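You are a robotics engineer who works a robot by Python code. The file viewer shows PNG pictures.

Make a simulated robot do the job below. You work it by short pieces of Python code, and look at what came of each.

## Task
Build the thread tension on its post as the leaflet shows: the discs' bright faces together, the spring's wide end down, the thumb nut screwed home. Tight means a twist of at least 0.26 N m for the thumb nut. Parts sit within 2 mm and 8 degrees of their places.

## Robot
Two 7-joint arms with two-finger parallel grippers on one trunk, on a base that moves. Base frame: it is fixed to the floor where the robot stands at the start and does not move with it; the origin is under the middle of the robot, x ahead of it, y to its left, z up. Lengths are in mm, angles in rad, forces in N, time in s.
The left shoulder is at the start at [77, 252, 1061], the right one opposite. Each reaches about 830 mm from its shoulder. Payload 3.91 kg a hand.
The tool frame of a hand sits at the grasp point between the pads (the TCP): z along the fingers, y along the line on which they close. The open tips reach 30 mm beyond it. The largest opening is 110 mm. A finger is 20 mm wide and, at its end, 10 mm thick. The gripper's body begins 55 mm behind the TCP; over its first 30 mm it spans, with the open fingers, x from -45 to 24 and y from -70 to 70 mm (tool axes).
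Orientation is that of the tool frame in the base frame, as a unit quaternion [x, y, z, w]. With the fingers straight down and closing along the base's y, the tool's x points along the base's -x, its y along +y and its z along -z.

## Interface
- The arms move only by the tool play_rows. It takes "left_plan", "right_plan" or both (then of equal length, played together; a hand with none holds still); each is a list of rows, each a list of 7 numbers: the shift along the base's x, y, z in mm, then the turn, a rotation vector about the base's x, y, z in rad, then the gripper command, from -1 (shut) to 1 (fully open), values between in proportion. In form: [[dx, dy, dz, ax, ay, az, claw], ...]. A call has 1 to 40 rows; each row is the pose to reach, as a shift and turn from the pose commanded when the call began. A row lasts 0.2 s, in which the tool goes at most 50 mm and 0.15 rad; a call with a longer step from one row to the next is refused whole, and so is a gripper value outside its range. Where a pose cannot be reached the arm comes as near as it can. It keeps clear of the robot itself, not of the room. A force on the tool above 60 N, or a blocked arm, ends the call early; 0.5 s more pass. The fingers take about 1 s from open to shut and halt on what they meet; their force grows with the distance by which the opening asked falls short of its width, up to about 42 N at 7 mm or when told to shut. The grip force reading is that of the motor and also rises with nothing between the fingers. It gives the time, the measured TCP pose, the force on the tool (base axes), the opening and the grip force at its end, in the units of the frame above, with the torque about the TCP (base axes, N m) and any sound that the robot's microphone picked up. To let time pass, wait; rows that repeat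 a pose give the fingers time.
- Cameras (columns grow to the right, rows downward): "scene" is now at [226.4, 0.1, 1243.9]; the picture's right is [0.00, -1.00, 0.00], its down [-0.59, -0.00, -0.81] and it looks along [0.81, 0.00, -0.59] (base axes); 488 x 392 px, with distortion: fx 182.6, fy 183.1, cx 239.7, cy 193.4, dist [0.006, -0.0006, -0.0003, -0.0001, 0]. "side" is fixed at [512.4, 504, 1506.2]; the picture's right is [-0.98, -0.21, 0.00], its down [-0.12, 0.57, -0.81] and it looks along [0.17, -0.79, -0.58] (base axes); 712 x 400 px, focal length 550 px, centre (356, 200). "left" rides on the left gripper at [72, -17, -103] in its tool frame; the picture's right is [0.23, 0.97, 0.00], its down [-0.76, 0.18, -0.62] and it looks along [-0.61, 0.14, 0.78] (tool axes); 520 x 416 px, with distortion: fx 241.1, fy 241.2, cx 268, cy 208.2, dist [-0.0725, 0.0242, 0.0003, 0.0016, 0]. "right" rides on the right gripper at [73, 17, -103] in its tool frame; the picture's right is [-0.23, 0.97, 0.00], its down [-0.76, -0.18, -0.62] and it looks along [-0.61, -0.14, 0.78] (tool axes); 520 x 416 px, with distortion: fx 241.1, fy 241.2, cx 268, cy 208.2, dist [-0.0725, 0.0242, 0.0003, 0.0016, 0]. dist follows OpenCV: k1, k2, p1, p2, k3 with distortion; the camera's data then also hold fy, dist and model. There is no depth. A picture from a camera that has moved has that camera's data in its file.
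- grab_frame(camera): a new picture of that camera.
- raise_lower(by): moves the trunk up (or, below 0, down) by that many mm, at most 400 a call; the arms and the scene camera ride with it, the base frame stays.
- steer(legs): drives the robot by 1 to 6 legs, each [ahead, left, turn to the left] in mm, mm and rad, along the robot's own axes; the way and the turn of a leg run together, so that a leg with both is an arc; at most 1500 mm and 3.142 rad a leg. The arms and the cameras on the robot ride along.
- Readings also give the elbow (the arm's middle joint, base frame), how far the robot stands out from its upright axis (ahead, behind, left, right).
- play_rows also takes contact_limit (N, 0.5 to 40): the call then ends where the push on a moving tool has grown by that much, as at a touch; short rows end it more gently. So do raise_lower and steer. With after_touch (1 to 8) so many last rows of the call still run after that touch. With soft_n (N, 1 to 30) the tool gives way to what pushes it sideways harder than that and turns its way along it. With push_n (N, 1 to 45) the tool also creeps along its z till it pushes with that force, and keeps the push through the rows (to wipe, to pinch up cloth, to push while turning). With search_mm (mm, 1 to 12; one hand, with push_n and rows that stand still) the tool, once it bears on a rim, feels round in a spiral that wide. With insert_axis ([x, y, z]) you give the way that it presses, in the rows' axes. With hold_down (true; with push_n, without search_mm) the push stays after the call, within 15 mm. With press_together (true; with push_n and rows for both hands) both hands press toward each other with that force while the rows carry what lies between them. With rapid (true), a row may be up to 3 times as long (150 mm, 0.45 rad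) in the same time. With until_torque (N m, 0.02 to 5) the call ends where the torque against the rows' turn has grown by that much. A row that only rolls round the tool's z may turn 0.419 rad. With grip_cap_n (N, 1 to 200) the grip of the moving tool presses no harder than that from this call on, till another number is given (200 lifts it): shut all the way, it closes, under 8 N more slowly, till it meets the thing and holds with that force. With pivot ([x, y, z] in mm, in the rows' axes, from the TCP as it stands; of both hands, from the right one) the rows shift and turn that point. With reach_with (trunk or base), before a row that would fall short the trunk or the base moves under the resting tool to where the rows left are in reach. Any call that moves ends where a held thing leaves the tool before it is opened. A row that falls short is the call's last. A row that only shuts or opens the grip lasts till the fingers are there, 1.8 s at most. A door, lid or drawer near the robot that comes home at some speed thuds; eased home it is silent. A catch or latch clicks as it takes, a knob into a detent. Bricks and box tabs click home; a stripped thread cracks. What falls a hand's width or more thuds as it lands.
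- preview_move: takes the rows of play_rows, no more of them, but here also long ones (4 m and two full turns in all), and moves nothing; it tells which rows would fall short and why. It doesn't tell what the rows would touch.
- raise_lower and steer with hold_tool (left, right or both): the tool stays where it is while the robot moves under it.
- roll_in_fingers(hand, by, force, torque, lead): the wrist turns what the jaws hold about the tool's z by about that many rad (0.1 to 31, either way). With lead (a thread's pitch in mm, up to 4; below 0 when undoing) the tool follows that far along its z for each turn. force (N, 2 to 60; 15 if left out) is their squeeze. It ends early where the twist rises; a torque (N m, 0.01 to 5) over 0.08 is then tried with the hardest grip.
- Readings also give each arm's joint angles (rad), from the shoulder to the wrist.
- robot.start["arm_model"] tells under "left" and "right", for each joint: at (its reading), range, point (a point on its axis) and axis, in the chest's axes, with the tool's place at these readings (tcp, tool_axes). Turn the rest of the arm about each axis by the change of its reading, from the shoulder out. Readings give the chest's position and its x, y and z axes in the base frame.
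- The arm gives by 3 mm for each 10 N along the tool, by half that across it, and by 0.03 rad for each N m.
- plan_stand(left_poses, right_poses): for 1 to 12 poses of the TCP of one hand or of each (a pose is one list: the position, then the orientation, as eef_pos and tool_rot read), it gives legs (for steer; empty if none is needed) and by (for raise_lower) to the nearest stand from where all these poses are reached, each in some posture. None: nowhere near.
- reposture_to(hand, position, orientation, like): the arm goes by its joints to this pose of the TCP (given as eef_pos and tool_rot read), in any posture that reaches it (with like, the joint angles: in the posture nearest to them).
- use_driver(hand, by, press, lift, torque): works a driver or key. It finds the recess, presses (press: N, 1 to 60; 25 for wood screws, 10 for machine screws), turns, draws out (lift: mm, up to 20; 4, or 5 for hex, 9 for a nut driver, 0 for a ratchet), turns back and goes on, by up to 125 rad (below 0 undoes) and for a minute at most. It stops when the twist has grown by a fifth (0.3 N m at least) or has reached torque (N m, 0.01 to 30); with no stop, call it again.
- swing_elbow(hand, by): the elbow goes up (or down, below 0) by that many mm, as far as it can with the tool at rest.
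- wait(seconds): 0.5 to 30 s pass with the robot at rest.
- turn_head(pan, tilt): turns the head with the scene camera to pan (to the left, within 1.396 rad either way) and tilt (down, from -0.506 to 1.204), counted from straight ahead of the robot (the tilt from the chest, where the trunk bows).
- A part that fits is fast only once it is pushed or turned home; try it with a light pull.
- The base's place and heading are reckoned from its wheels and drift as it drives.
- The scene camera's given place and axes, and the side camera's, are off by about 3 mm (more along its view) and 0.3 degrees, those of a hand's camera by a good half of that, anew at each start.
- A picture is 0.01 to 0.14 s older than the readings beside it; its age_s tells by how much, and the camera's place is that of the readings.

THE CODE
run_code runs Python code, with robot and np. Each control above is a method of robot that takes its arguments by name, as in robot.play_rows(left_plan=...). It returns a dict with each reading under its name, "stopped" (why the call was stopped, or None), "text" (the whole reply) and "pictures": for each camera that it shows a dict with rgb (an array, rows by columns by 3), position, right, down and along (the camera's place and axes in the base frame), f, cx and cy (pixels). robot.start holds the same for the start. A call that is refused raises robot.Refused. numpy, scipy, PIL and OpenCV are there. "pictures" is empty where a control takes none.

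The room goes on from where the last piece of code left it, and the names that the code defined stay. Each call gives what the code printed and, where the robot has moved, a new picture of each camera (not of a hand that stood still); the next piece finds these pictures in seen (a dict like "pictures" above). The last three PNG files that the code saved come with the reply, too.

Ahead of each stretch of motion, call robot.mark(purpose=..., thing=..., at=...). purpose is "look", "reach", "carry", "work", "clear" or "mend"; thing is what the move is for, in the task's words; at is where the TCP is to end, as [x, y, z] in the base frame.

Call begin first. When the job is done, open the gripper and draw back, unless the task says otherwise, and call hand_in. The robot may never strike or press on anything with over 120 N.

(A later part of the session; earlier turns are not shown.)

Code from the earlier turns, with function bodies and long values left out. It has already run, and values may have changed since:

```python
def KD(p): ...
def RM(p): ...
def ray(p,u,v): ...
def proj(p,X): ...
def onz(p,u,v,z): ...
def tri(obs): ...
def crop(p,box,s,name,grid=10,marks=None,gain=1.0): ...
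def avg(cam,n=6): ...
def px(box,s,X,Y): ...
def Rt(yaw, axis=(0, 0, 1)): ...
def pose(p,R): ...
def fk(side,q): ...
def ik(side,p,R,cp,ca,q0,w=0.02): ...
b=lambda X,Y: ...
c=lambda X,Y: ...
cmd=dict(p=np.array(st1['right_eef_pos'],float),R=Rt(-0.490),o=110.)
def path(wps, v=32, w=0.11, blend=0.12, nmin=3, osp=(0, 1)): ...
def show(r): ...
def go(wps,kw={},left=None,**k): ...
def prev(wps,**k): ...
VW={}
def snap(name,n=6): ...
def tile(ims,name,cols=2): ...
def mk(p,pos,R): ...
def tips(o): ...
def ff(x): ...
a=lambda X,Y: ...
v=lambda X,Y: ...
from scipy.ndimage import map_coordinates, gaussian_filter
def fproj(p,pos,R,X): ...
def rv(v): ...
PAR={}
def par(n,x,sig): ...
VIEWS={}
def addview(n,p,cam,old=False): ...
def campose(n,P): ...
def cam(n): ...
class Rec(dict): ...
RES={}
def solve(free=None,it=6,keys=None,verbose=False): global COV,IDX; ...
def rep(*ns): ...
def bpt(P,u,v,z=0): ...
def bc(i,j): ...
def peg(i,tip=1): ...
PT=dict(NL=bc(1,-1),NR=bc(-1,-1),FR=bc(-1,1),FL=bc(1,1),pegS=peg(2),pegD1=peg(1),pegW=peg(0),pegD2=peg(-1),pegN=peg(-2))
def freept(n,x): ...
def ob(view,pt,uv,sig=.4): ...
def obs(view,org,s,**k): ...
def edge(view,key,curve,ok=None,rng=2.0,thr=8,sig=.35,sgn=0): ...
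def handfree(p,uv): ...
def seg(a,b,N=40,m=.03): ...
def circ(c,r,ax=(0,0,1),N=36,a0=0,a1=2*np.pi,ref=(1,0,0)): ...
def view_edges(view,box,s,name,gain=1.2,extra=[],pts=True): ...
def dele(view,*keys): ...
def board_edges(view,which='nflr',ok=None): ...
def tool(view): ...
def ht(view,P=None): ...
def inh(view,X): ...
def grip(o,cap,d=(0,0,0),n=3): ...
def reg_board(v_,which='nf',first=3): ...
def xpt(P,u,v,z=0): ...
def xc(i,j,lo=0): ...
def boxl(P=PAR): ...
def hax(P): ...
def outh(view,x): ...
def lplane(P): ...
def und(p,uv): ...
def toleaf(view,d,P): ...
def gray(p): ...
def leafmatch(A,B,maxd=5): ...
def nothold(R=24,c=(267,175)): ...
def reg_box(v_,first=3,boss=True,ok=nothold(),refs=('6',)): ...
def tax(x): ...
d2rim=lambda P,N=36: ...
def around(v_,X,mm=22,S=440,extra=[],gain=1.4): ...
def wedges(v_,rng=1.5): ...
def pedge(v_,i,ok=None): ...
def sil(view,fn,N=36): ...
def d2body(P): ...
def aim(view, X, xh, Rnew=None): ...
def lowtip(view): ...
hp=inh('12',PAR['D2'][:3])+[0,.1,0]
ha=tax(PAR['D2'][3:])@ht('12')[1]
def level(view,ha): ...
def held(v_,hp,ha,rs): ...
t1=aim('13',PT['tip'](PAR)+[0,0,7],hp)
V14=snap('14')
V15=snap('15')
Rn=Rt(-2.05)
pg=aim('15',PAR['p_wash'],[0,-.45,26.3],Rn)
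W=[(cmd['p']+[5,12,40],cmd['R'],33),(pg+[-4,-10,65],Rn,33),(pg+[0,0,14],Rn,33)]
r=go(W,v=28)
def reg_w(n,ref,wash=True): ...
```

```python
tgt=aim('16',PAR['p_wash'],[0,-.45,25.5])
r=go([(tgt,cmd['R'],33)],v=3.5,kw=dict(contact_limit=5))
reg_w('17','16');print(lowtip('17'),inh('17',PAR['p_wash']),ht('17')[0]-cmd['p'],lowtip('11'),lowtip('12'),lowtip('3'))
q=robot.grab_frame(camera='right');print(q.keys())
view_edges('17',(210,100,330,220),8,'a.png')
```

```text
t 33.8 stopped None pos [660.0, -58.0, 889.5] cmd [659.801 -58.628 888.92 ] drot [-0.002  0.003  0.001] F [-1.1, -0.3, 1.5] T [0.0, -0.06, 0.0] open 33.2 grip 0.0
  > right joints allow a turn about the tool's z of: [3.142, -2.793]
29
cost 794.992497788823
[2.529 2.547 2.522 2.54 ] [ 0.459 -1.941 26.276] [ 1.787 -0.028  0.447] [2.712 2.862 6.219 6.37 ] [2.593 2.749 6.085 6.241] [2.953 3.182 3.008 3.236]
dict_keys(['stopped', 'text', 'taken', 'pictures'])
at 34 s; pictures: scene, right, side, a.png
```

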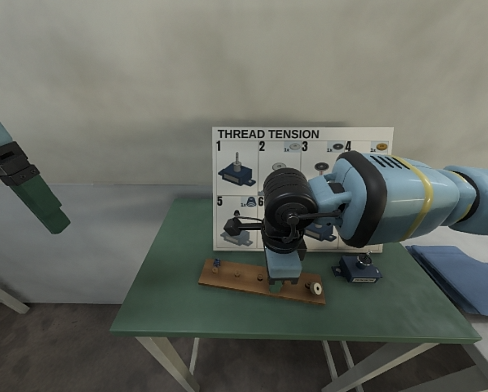

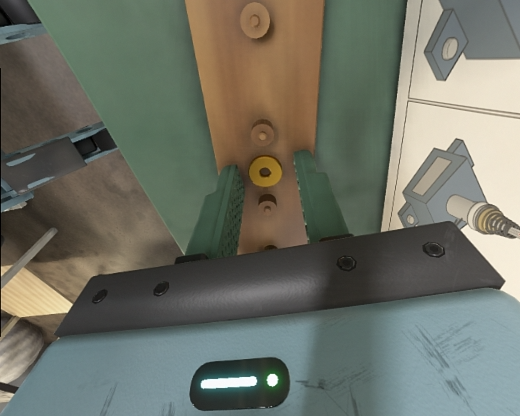

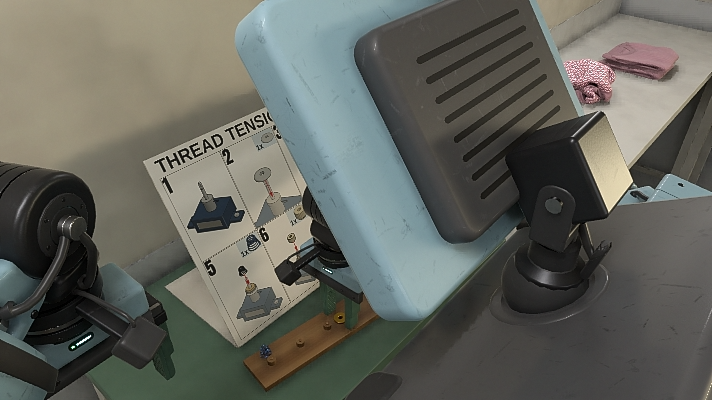

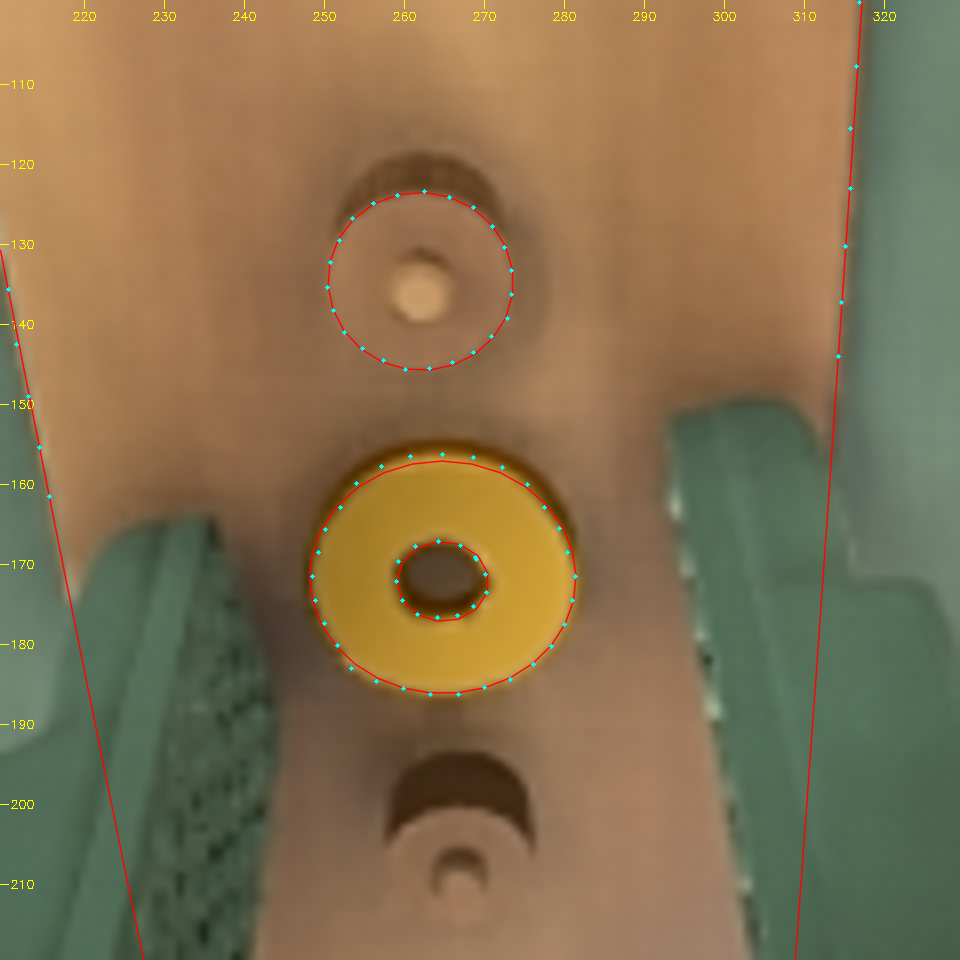

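```python
r=grip(0,10,(0,0,.5),n=5)
reg_w('18','17',wash=False);print(lowtip('18'),inh('18',PAR['p_wash']),ht('18')[0]-cmd['p'])
def fit_held(v_,hp0,ha0,rings,sz=.2,st=3,rng=(3,1.5,1.2),sxy=3):
    VIEWS['H']['p']=VW[v_];par('h',[*hp0,-100*ha0[0]/ha0[2],-100*ha0[1]/ha0[2]],[sxy,sxy,sz,st,st])
    for g in rng:
        for i,(r_,h_) in enumerate(rings): edge('H','r%d'%i,lambda P,r_=r_,h_=h_:circ(P['h'][:3]+hax(P)*h_,r_,hax(P),N=int(10+2.5*r_)),rng=g,thr=6)
        solve(free=['h'],keys=lambda k:k[1]=='H')
    rep('h');dele('H',*['r%d'%i for i in range(len(rings))]);return PAR['h'][:3].copy(),hax(PAR)
hp0=inh('18',PAR['p_wash']);hp0[1]=-.45
hp,ha=fit_held('18',hp0,ht('18')[1][2],[(10.3,0),(3.5,0)])
view_edges('18',(210,100,330,220),8,'a.png',extra=held('18',hp,ha,[(10.3,0),(3.5,0)]))
```

```text
t 36.0 stopped None pos [659.9, -57.9, 889.5] cmd [659.801 -58.628 889.42 ] drot [-0.001  0.002 -0.   ] F [-0.4, 0.3, -0.5] T [-0.01, -0.02, -0.03] open 20.1 grip 7.2
  > right joints allow a turn about the tool's z of: [3.142, -2.793]
28
cost 857.2652044921913
[1.798 1.902 1.807 1.912] [ 0.772 -2.754 25.569] [ 2.331 -0.53  -0.847]
h [ 1.02 -0.7  25.69  1.52 -0.51] +- [0.12 0.06 0.2  1.15 1.7 ]
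at 36 s; pictures: scene, right, side, a.png
```

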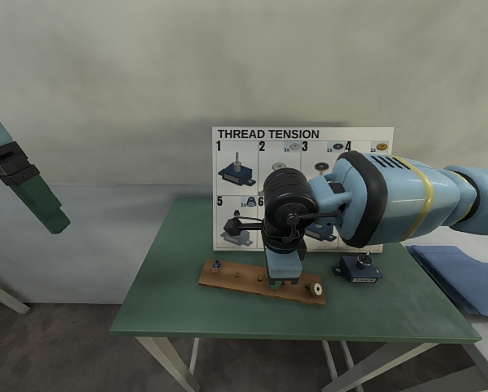

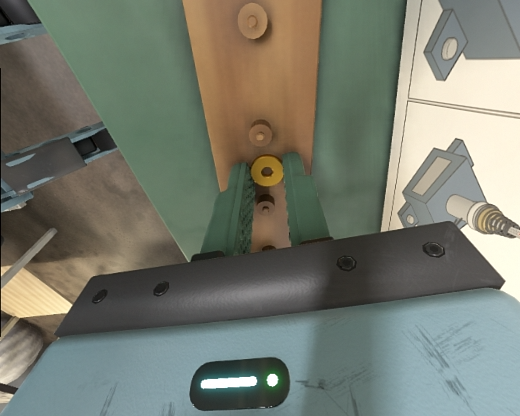

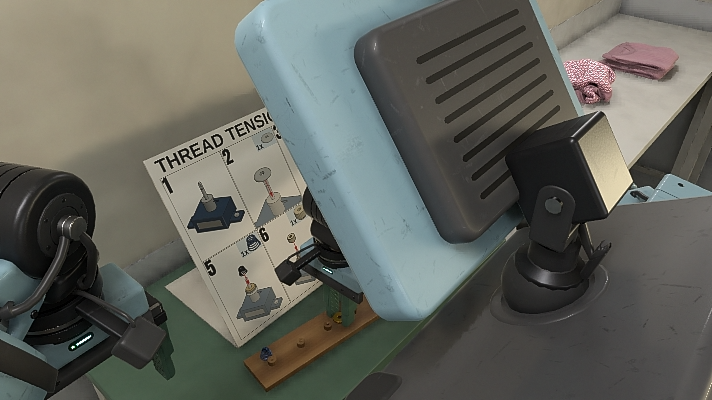

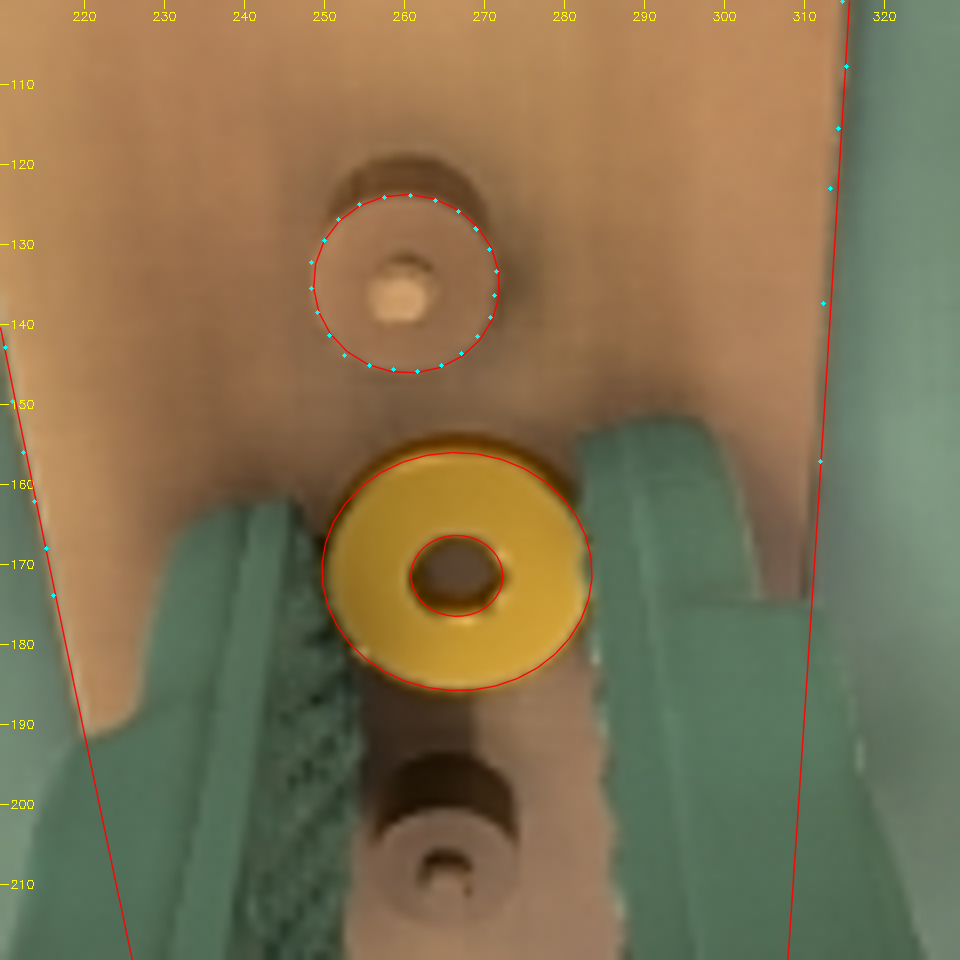

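```python
_cp=campose
BC=np.array([675,-37,0.])
def b2w(k,X,P=None):
    o=(P or PAR)['bs_'+k];return (np.array(X)-BC)@rv([0,0,o[2]/100]).T+BC+[o[0],o[1],0]
def campose(n,P):
    if '@' not in n: return _cp(n,P)
    n,k=n.split('@');pos,R=_cp(n,P);o=P['bs_'+k];Z=rv([0,0,-o[2]/100]);return Z@(pos-BC-[o[0],o[1],0])+BC,Z@R
def alias(n,k):
    if 'bs_'+k not in PAR: par('bs_'+k,[0,0,0],[3,3,3])
    VIEWS[n+'@'+k]=VIEWS[n];return n+'@'+k
def boardview(n,k,wash=False,pegs=(0,),first=3):
    for key in [q for q in RES if q[1]==n and q[0]=='e']: dele(n,key[2])
    b_=alias(n,k)
    for it in range(3):
        g=first if it==0 else 1.3
        for kk,(a1,b1) in dict(n=('NL','NR'),f=('FL','FR')).items(): edge(b_,'b'+kk,seg(PT[a1],PT[b1],60),rng=g)
        if it:
            for i in pegs: pedge(b_,i)
            if wash: wedges(b_)
        solve(free=['v_'+n,'bs_'+k],keys=lambda q:q[1].split('@')[0]==n or (q[0]=='l' and q[2]==n))
boardview('12','a',True);boardview('16','b',True,(0,1));boardview('17','c',True,(0,1));boardview('18','d',False,(0,1))
print(leafmatch('3','16'),leafmatch('2','16'),leafmatch('11','16'))
solve(verbose=True);rep('bs_a','bs_b','bs_c','bs_d','board','p_wash','post','m_right')
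for n in ('3','11','12','17','18'): print(n,lowtip(n),ht(n)[0]-VW[n]['cmd']['p'])
hp0=inh('18',PAR['p_wash']);hp0[1]=-.45;print(hp0)
hp,ha=fit_held('18',hp0,ht('18')[1][2],[(10.3,0),(3.5,0)])
```

```text
5 6 6
cost 820.4837225222682
bs_a [-0.11  0.1   0.05] +- [0.14 0.11 0.19]
bs_b [-0.02  0.47 -0.24] +- [0.09 0.14 0.15]
bs_c [-0.11  0.61 -0.21] +- [0.1  0.14 0.15]
bs_d [-1.06  1.21 -0.39] +- [0.12 0.17 0.17]
board [675.55 -37.03  91.72 260.66  59.82 859.43] +- [0.48 0.48 0.12 0.36 0.1  1.02]
p_wash [659.97 -57.49 863.35] +- [0.48 0.46 1.02]
post [ 588.25 -241.99  895.86   10.6   928.17    2.5 ] +- [0.5  0.53 1.11 0.05 1.05 1.  ]
m_right [ 0.01 -1.01 -0.09  0.25  0.32 -0.16] +- [0.54 0.72 0.78 0.1  0.14 0.12]
3 [2.895 3.119 2.941 3.165] [ 0.747 -0.465 -2.44 ]
11 [2.577 2.703 6.073 6.2  ] [0.211 0.225 0.729]
12 [2.571 2.712 6.055 6.196] [ 0.752 -0.019 -0.174]
17 [2.611 2.64  2.594 2.623] [1.554 0.487 0.728]
18 [2.649 2.738 2.641 2.73 ] [1.558 0.527 0.3  ]
[-0.085 -0.45  26.366]
h [ 0.58 -0.8  26.47  2.43 -0.2 ] +- [0.12 0.06 0.2  1.17 1.71]
at 36 s; pictures: none, as the robot has not moved
```

```python
Rn=cmd['R'];tgt=aim('18',PT['tip'](PAR)+[0,0,10],hp,Rn)+[.8,.4,.6];print(tgt)
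robot.mark(purpose='carry',thing='yellow washer',at=[float(x) for x in tgt-[0,0,31]])
W=[(cmd['p']+[-2,-5,50],cmd['R'],0),(tgt+[3,8,26],Rn,0),(tgt,Rn,0)]
r=go(W,v=28)
def reg_p(n,refs):
    snap(n);addview(n,VW[n],'right');reg_box(n,refs=refs,boss=False);solve(verbose=True,it=3)
reg_p('19',('6','7'))
hp,ha=fit_held('19',hp,ha,[(10.3,0),(3.5,0)],rng=(1.5,1.2))
print(outh('19',hp)-PT['tip'](PAR),ht('19')[1]@ha,ht('19')[0]-cmd['p'])
view_edges('19',(210,70,330,210),8,'a.png',extra=held('19',hp,ha,[(10.3,0),(3.5,0)])+[circ(PT['tip'](PAR),1.8),circ(PT['boss'](PAR)+[0,0,6],12.1)])
```

```text
[ 587.89  -242.964  964.944]
t 39.0 stopped None pos [587.3, -243.1, 965.6] cmd [ 587.89  -242.964  964.944] drot [ 0.001  0.003 -0.   ] F [-0.2, 0.0, 0.2] T [-0.04, 0.0, 0.0] open 20.1 grip 7.8
  > right joints allow a turn about the tool's z of: [3.491, -2.443]
cost 839.9431399634528
h [ 0.51 -0.84 26.55  3.19 -2.96] +- [0.12 0.06 0.2  1.19 1.72]
[ 0.052 -1.148 10.427] [-0.013  0.043  0.999] [ 0.909 -0.874  0.346]
at 39 s; pictures: scene, right, side, a.png
```

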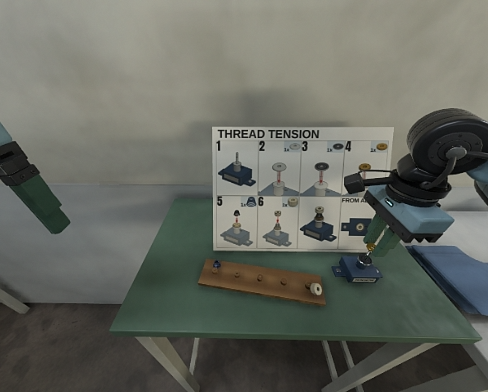

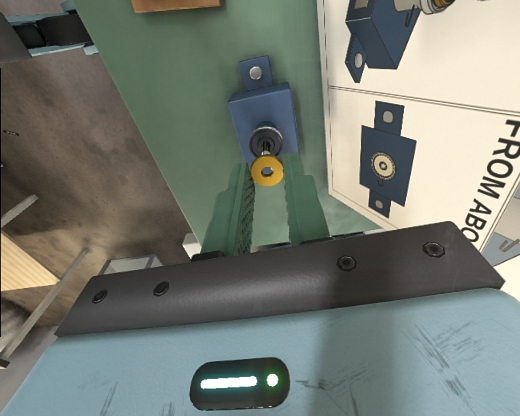

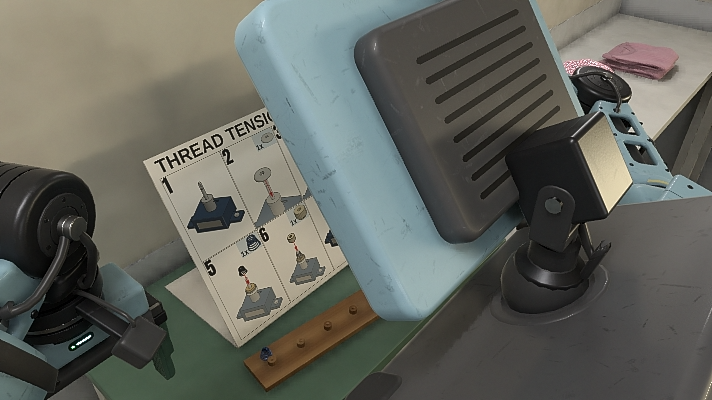

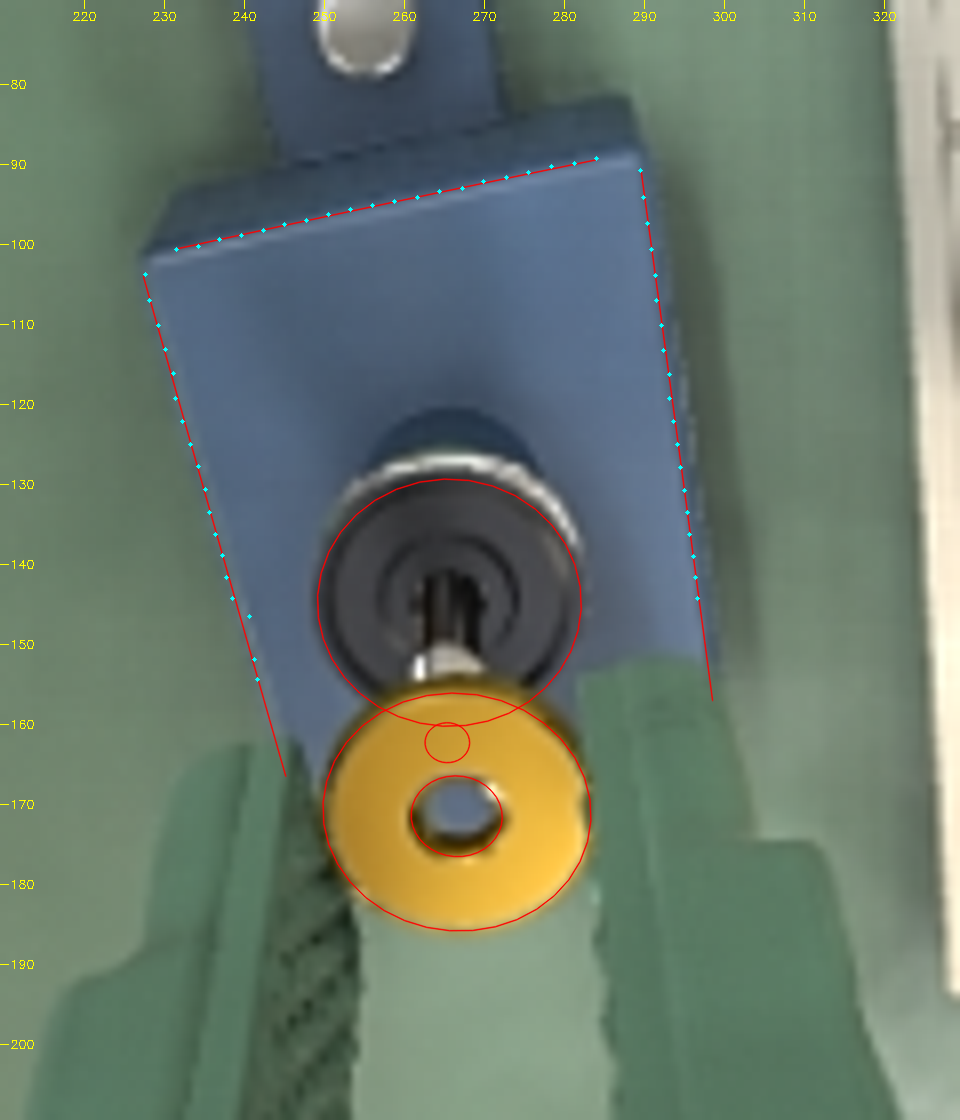

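```python
hp=np.array([.5,-.7,26.45])
t1=aim('19',PT['tip'](PAR)+[0,0,7],hp)
r=go([(t1,cmd['R'],0),(t1-[0,0,11],cmd['R'],0)],v=3.5,kw=dict(contact_limit=4))
reg_p('20',('19','8'))
print(outh('20',hp)-PT['tip'](PAR),outh('20',hp)-PT['boss'](PAR),ht('20')[0]-cmd['p'])
view_edges('20',(230,110,310,200),10,'a.png',extra=held('20',hp,ha,[(10.3,0),(3.5,0)])+[circ(PT['tip'](PAR),1.8)])
```

```text
t 40.5 stopped None pos [586.6, -241.9, 950.7] cmd [ 587.716 -241.739  950.415] drot [-0.001  0.002 -0.   ] F [0.3, -0.5, 0.0] T [-0.05, 0.02, 0.02] open 20.0 grip 7.6
  > right joints allow a turn about the tool's z of: [3.491, -2.443]
cost 853.9064462991972
[-0.581  0.423 -4.02 ] [-0.581  0.423 28.27 ] [ 0.215 -0.392  0.224]
at 40 s; pictures: scene, right, side, a.png
```

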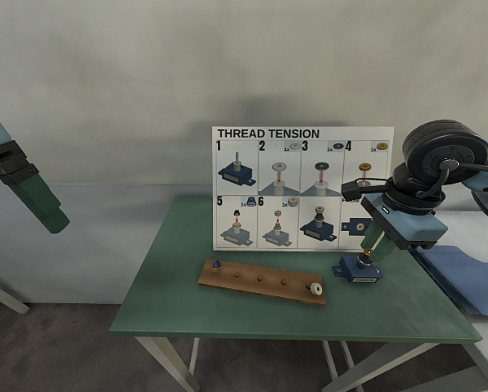

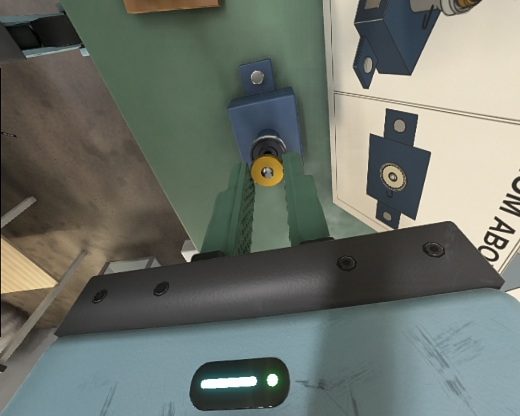

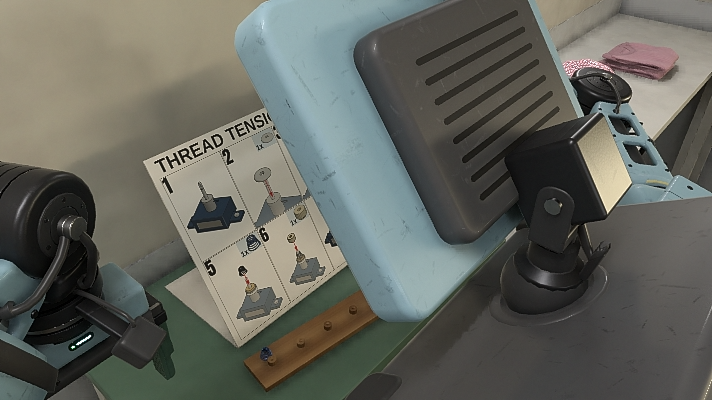

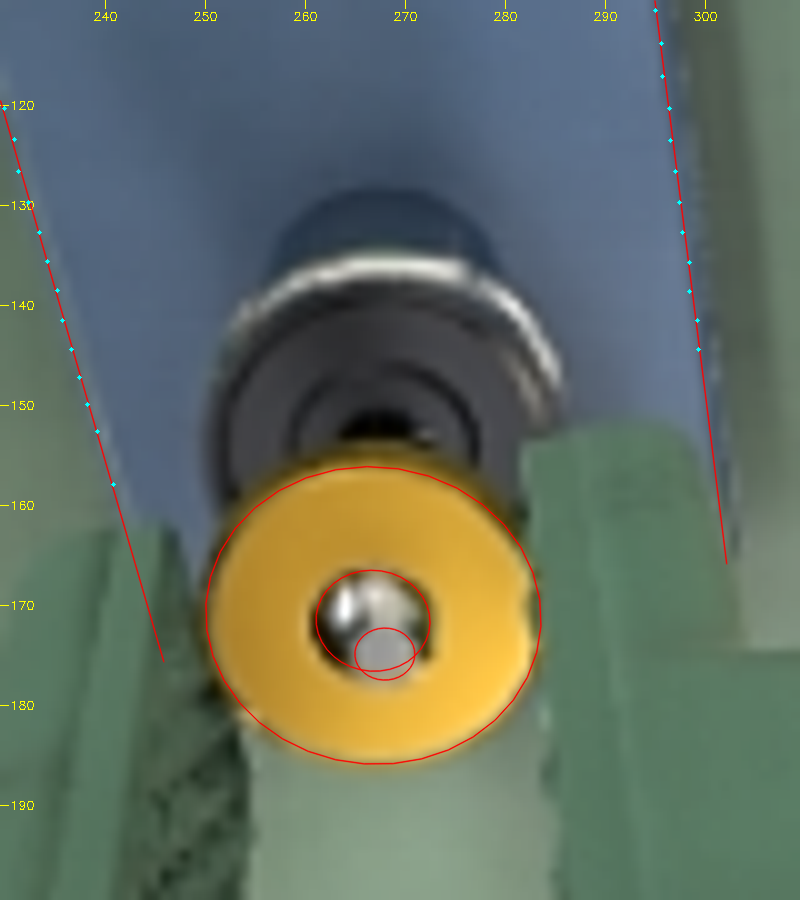

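```python
r=go([(cmd['p']+[.3,-.2,-17],cmd['R'],0)],v=3.8,kw=dict(contact_limit=5))
if not r['stopped']:
    robot.mark(purpose='clear',thing='yellow washer',at=[float(x) for x in cmd['p']])
    r=grip(33,10,n=1)
reg_p('21',('20',))
print(outh('21',hp)-PT['boss'](PAR),ht('21')[0]-cmd['p'])
view_edges('21',(230,120,310,210),10,'a.png',extra=[circ(PT['tip'](PAR),1.8),circ(PT['boss'](PAR)+[0,0,10],10.3)])
XS=np.array([748,34,869.])
tile([around(v_,XS,17) for v_ in ('2','3','4','L1','S0','C2')],'b.png',3)
```

```text
t 41.9 stopped None pos [588.8, -240.8, 934.3] cmd [ 588.016 -241.939  933.415] drot [-0.001  0.002 -0.   ] F [-0.7, 0.0, -0.2] T [-0.03, 0.01, 0.0] open 20.0 grip 6.8
  > right joints allow a turn about the tool's z of: [3.491, -2.443]
t 42.5 stopped None pos [588.7, -240.8, 934.2] cmd [ 588.016 -241.939  933.415] drot [-0.001  0.002 -0.   ] F [0.7, -0.6, -0.1] T [0.02, -0.02, 0.02] open 32.8 grip 0.0
  > right joints allow a turn about the tool's z of: [3.491, -2.443]
cost 863.9449172622722
[ 0.307  0.36  10.788] [ 0.873 -0.21  -0.154]
at 43 s; pictures: scene, right, side, a.png, b.png
```

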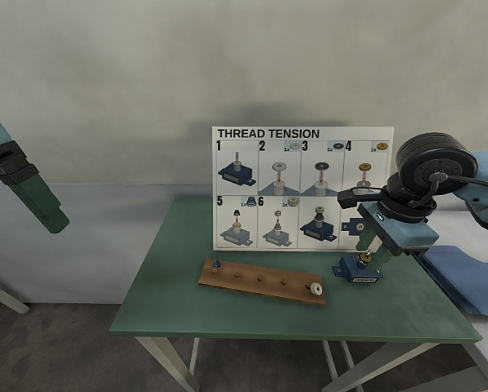

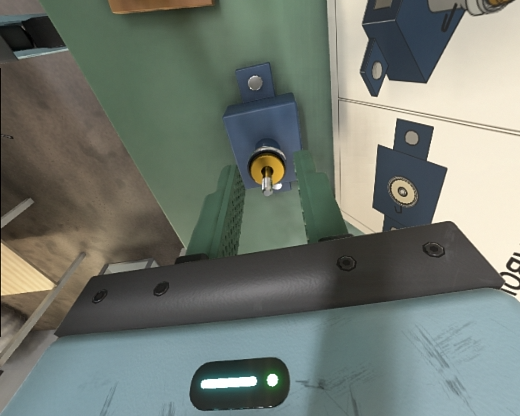

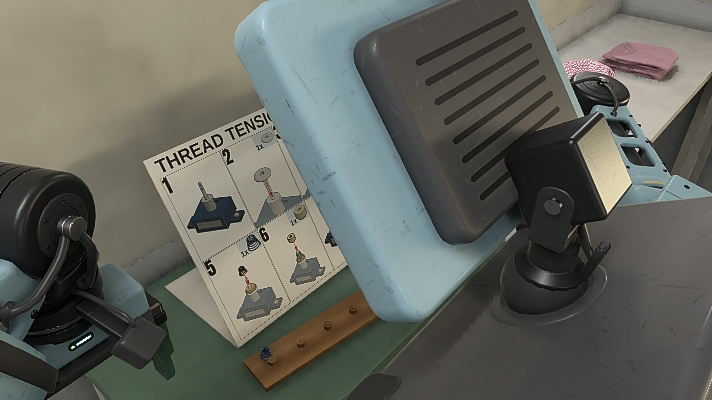

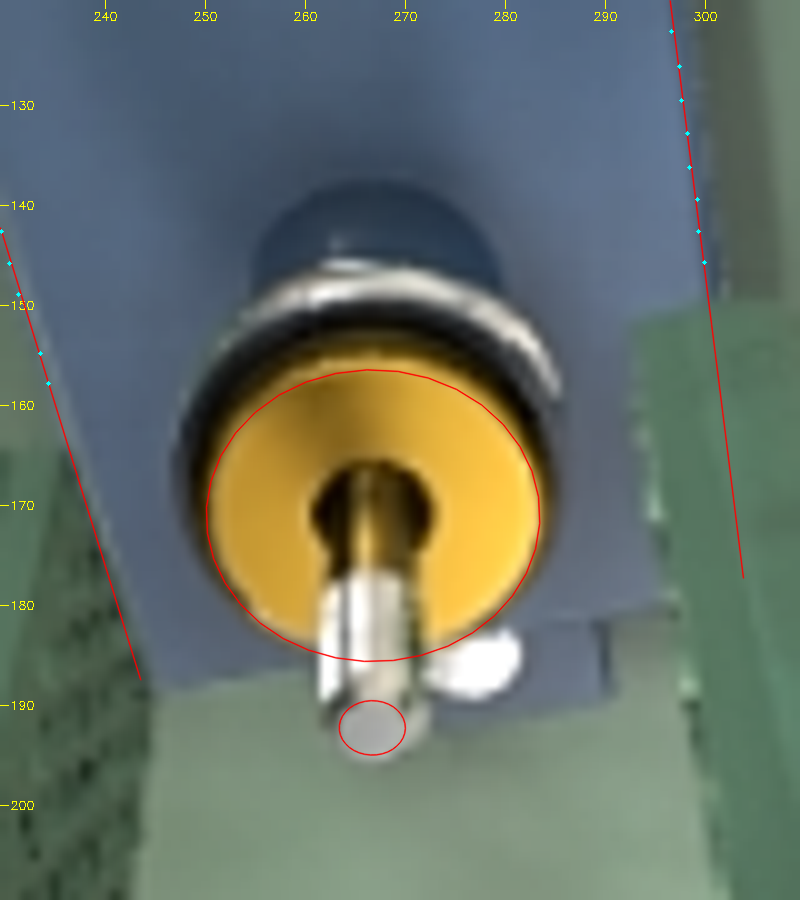

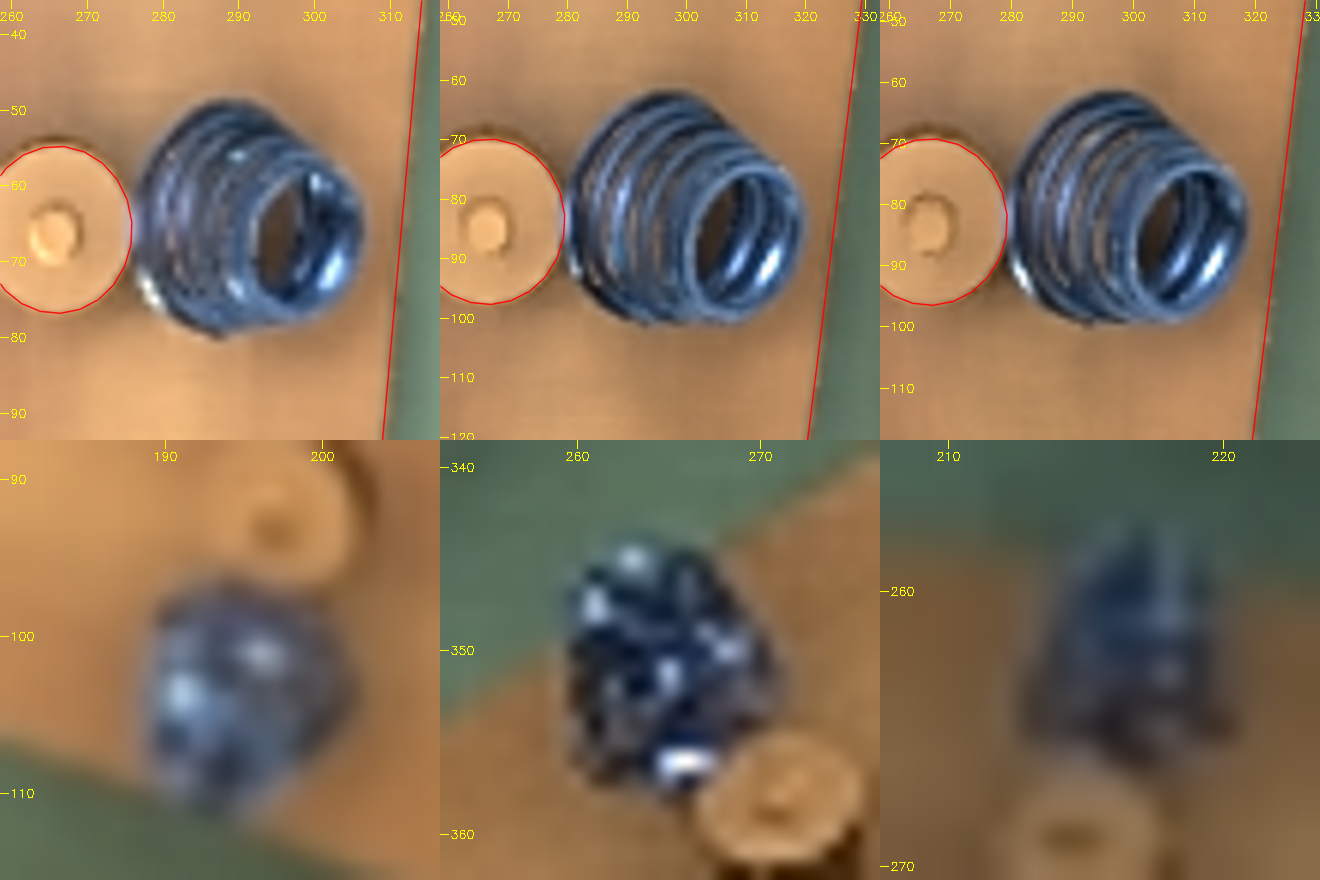

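```python
par('SP',[747,34.5,864,37,-28],[10,10,10,40,40]);par('SPs',[9,5.8,13,4.2],[1,1,4,1])
def ringtor(c_,R_,a_,h_,w=.7,N=91):
    return np.concatenate([circ(c_+a_*(h_+w*np.sin(t)),R_-w+w*np.cos(t),a_,N=N) for t in np.linspace(-1.4,1.4,7)])
def spbody(P,k='SP'):
    a_=tax(P[k][3:]);c_=P[k][:3];s=P['SPs'];return np.r_[ringtor(c_,s[0],a_,.7),ringtor(c_,s[1],a_,s[2]-.7)]
sptop=lambda P:P['SP'][:3]+tax(P['SP'][3:])*(P['SPs'][2]-.7)
PT['sptop']=sptop
ob('3','sptop',np.array([309.2,87.2]),.6);ob('4','sptop',np.array([308.6,85.6]),.6);ob('2','sptop',np.array([297.8,66.8]),.6)
for it in range(5):
    for v_ in ('2','3','4','L1','S0','C2'): edge(v_,'sp',sil(v_,spbody),rng=2 if it<2 and v_ in '234' else 1.2,sig=.4)
    solve(free=['SP','SPs'],keys=lambda k:k[2] in('sp','sptop'),it=3)
rep('SP','SPs');print(np.degrees(np.hypot(*PAR['SP'][3:])/100),np.arctan2(PAR['SP'][4],PAR['SP'][3]),peg(2,0)(PAR))
def springs(P=PAR): return [circ(sptop(P),P['SPs'][1]-.7,tax(P['SP'][3:]))]
tile([around(v_,XS,17,extra=springs()) for v_ in ('2','3','4','L1','S0','C2')],'a.png',3)
# nut: centre of top face, tilt ; radius, height, hole
par('NU',[597.4,-122.2,875.2,-42,-14],[10,10,10,40,40]);par('NUs',[11,12,2.7],[1,3,1])
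def nubody(P):
    a_=tax(P['NU'][3:]);c_=P['NU'][:3];s=P['NUs'];return np.r_[circ(c_,s[0]-.8,a_,N=121),circ(c_-.8*a_,s[0],a_,N=121),circ(c_-(s[1]-.8)*a_,s[0],a_,N=121),circ(c_-s[1]*a_,s[0]-.8,a_,N=121)]
for it in range(5):
    for v_ in ('1','5','10','11','L0','S0','C2'): 
        edge(v_,'nu',sil(v_,nubody),rng=2 if it<2 else 1.2,sig=.4)
        if v_ in('1','5','10'): edge(v_,'nuh',lambda P:circ(P['NU'][:3],P['NUs'][2],tax(P['NU'][3:]),N=14),rng=1.0,sig=.4)
    solve(free=['NU','NUs'],keys=lambda k:k[2] in('nu','nuh'),it=3)
rep('NU','NUs');print(np.degrees(np.hypot(*PAR['NU'][3:])/100),np.arctan2(PAR['NU'][4],PAR['NU'][3]),peg(-2,0)(PAR))
tile([around(v_,PAR['NU'][:3]-[-2,0,5],20,gain=1.1) for v_ in ('1','5','10','L0','S0','C2')],'b.png',3)
```

```text
SP [747.83  34.19 863.39  46.26 -34.66] +- [0.06 0.09 0.25 1.36 1.8 ]
SPs [ 8.83  4.89 11.32  4.2 ] +- [0.03 0.13 0.18 1.  ]
33.119840488829176 -0.6429099272421926 [736.671  42.512 868.104]
NU [ 597.46 -121.9   875.52  -60.99  -18.02] +- [0.07 0.07 0.11 1.25 1.17]
NUs [10.43 10.43  3.21] +- [0.05 0.14 0.08]
36.43822236825655 -2.8542494482293734 [ 614.563 -116.789  868.104]
at 43 s; pictures: a.png, b.png
```

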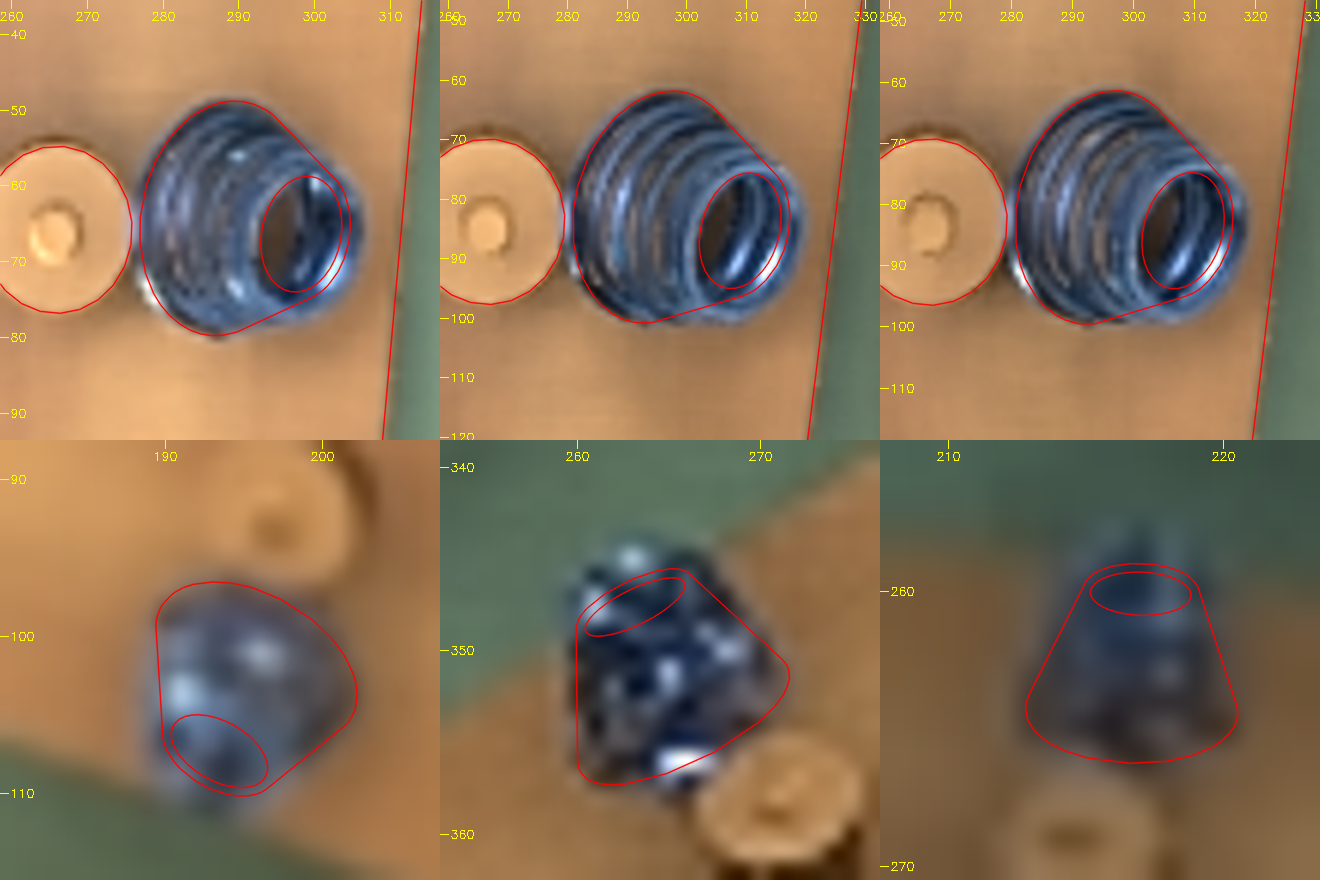

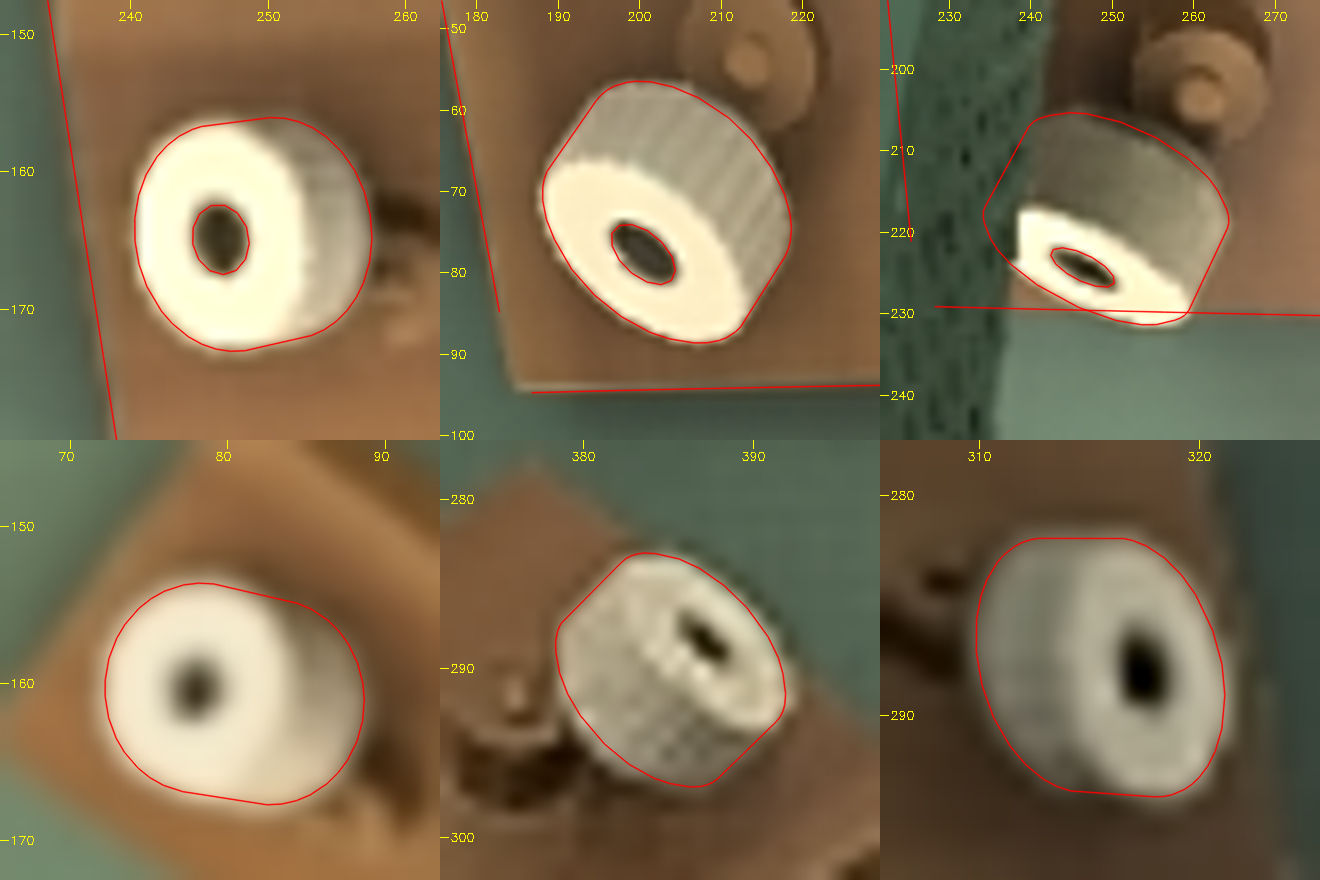

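```python
def cedge(view,key,curve,**k):
    p=VIEWS[view]['p'];a_=gaussian_filter(np.asarray(p['rgb'],float),(.5,.5,0))
    ch=np.clip(np.maximum(a_[...,0],a_[...,1])-a_[...,2],-5,200)
    p['g']=np.repeat(ch[...,None],3,2);edge(view,key,curve,sgn=1,**k);p['g']=a_
PAR['SP']=np.array([747.6,34.4,863.6,38,-28.]);PAR['SPs']=np.array([9,6,13,4.2])
RES[('c','-','sp')]=(lambda P:np.array([spbody(P)[:,2].min()-P['board'][5]]),.3,5)
for it in range(5):
    for v_ in ('2','3','4','L1','S0','C2'): cedge(v_,'sp',sil(v_,spbody),rng=1.5,sig=.4 if v_ in '234' else .7)
    solve(free=['SP','SPs'],keys=lambda k:k[2] in('sp','sptop'),it=3)
rep('SP','SPs');print(np.degrees(np.hypot(*PAR['SP'][3:])/100),np.arctan2(PAR['SP'][4],PAR['SP'][3]),peg(2,0)(PAR))
tile([around(v_,XS,17,extra=springs()) for v_ in ('2','3','4','L1','S0','C2')],'a.png',3)
crop(VW['2'],(400,110,520,190),10,'b.png')
n_,o_=lplane(PAR);print('spring to leaflet',o_-n_@PAR['SP'][:3],'post',o_-n_@PT['tip'](PAR))
```

```text
SP [747.56  34.7  863.54  35.44 -31.19] +- [0.07 0.12 0.26 1.3  2.02]
SPs [ 8.72  6.13 13.84  4.2 ] +- [0.04 0.08 0.21 1.  ]
27.05099764588948 -0.7217251493787634 [736.671  42.512 868.104]
spring to leaflet 44.607257459625 post 80.2981035230262
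at 43 s; pictures: a.png, b.png
```

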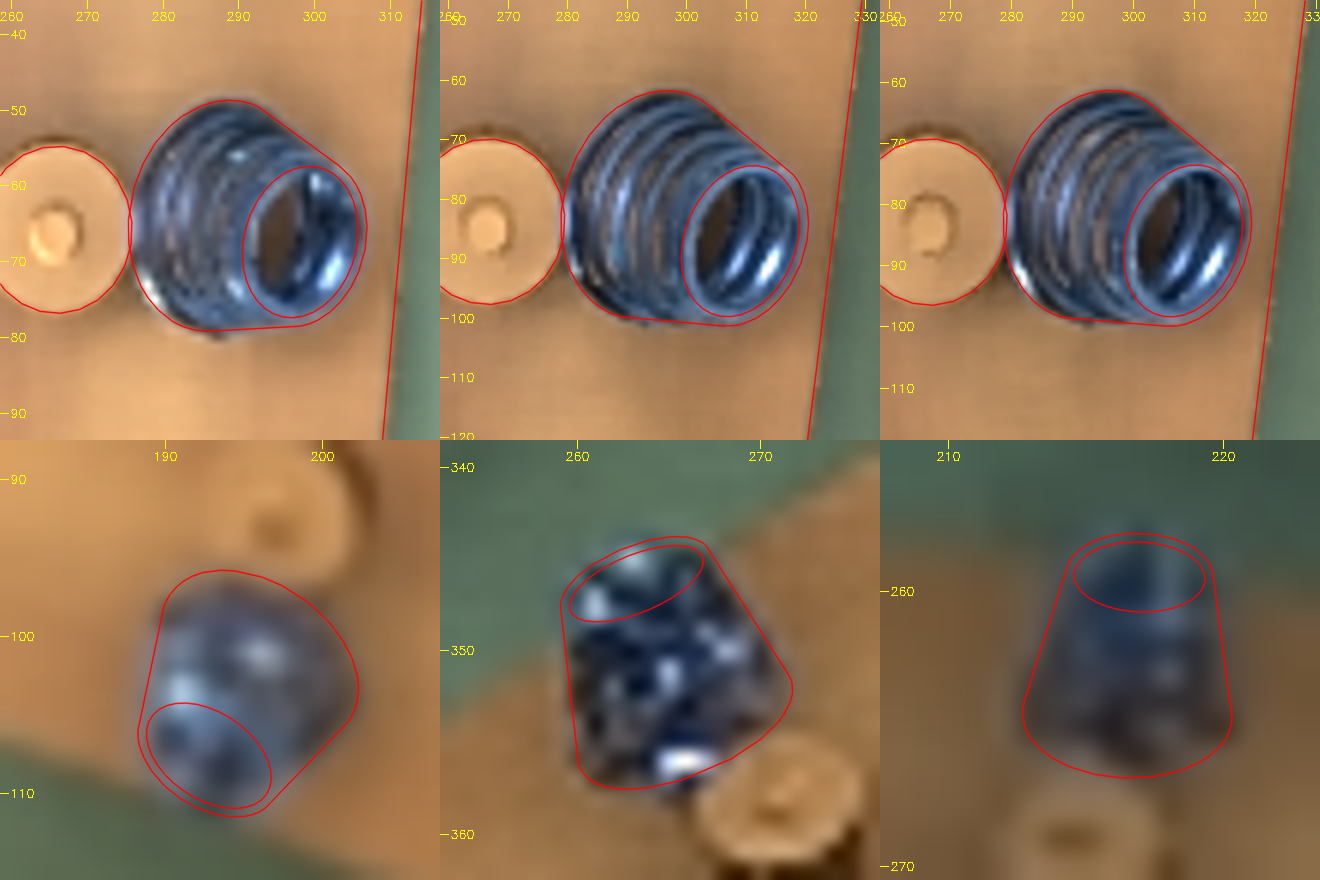

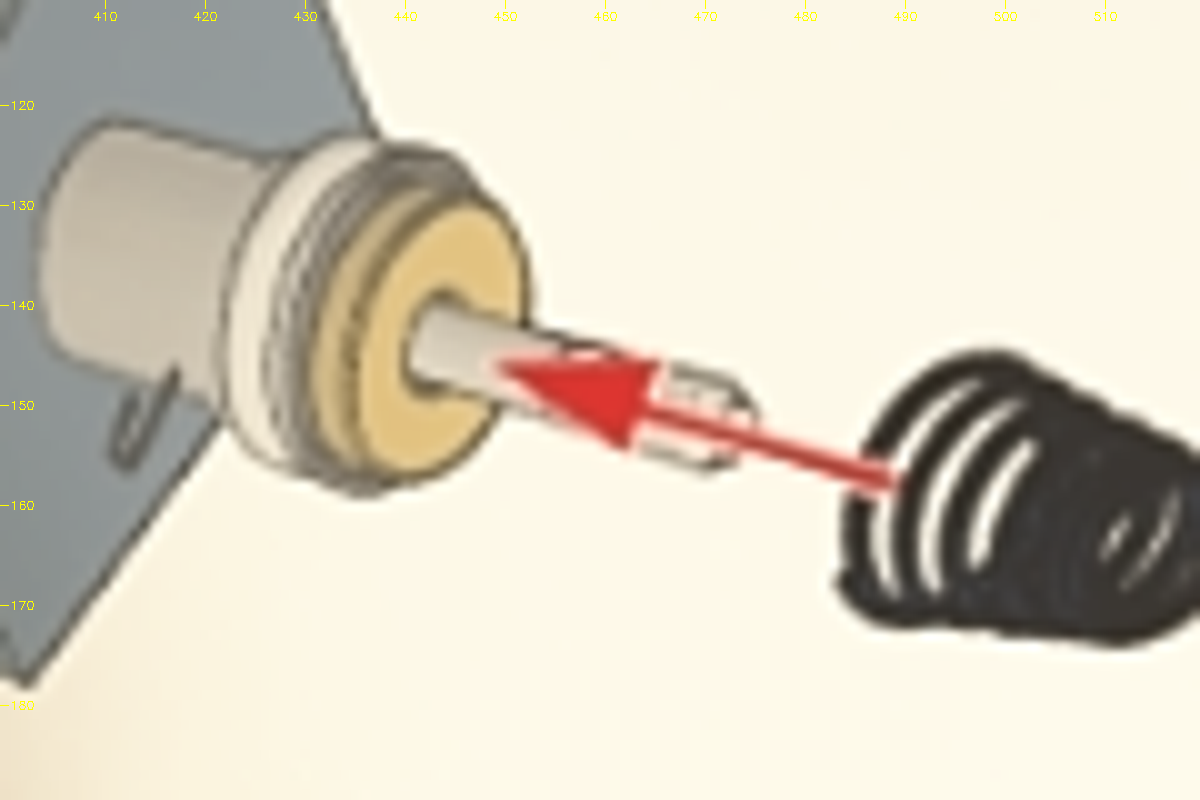

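```python
Rn=Rt(-0.67);XB=b2w('d',PAR['SP'][:3])
pg=aim('21',[XB[0],XB[1],PAR['board'][5]],[3,-.6,31.0],Rn);print(pg)
robot.mark(purpose='reach',thing='spring',at=[float(x) for x in pg])
W=[(cmd['p']+[5,12,42],cmd['R'],33),(pg+[-12,-12,62],Rn,33),(pg+[0,0,22],Rn,33)]
prev(W);r=go(W,v=32)
n='22';snap(n);addview(n,VW[n],'right');print([leafmatch(A,n,6) for A in ('1','2','3')]);solve(free=['v_'+n],keys=lambda k:k[1]==n)
b_=alias(n,'d')
view_edges(b_,(150,80,400,260),5,'a.png',extra=[sil(b_,spbody)(PAR),circ(peg(2,0)(PAR),6.2),circ(peg(1,0)(PAR),6.2),seg(PT['NL'],PT['FL'],10,0)(PAR),seg(PT['NL'],PT['NR'],20,0)(PAR)[:12],seg(PT['FL'],PT['FR'],20,0)(PAR)[:12]]+springs())
```

```text
[749.492  34.126 890.734]
every row is in reach
t 46.9 stopped None pos [749.0, 33.9, 912.2] cmd [749.492  34.126 912.734] drot [-0.004 -0.001 -0.004] F [-1.2, 0.2, -0.3] T [0.0, 0.0, 0.02] open 32.8 grip 0.0
  > right joints allow a turn about the tool's z of: [4.538, -1.396]
[3, 0, 0]
at 47 s; pictures: scene, right, side, a.png
```

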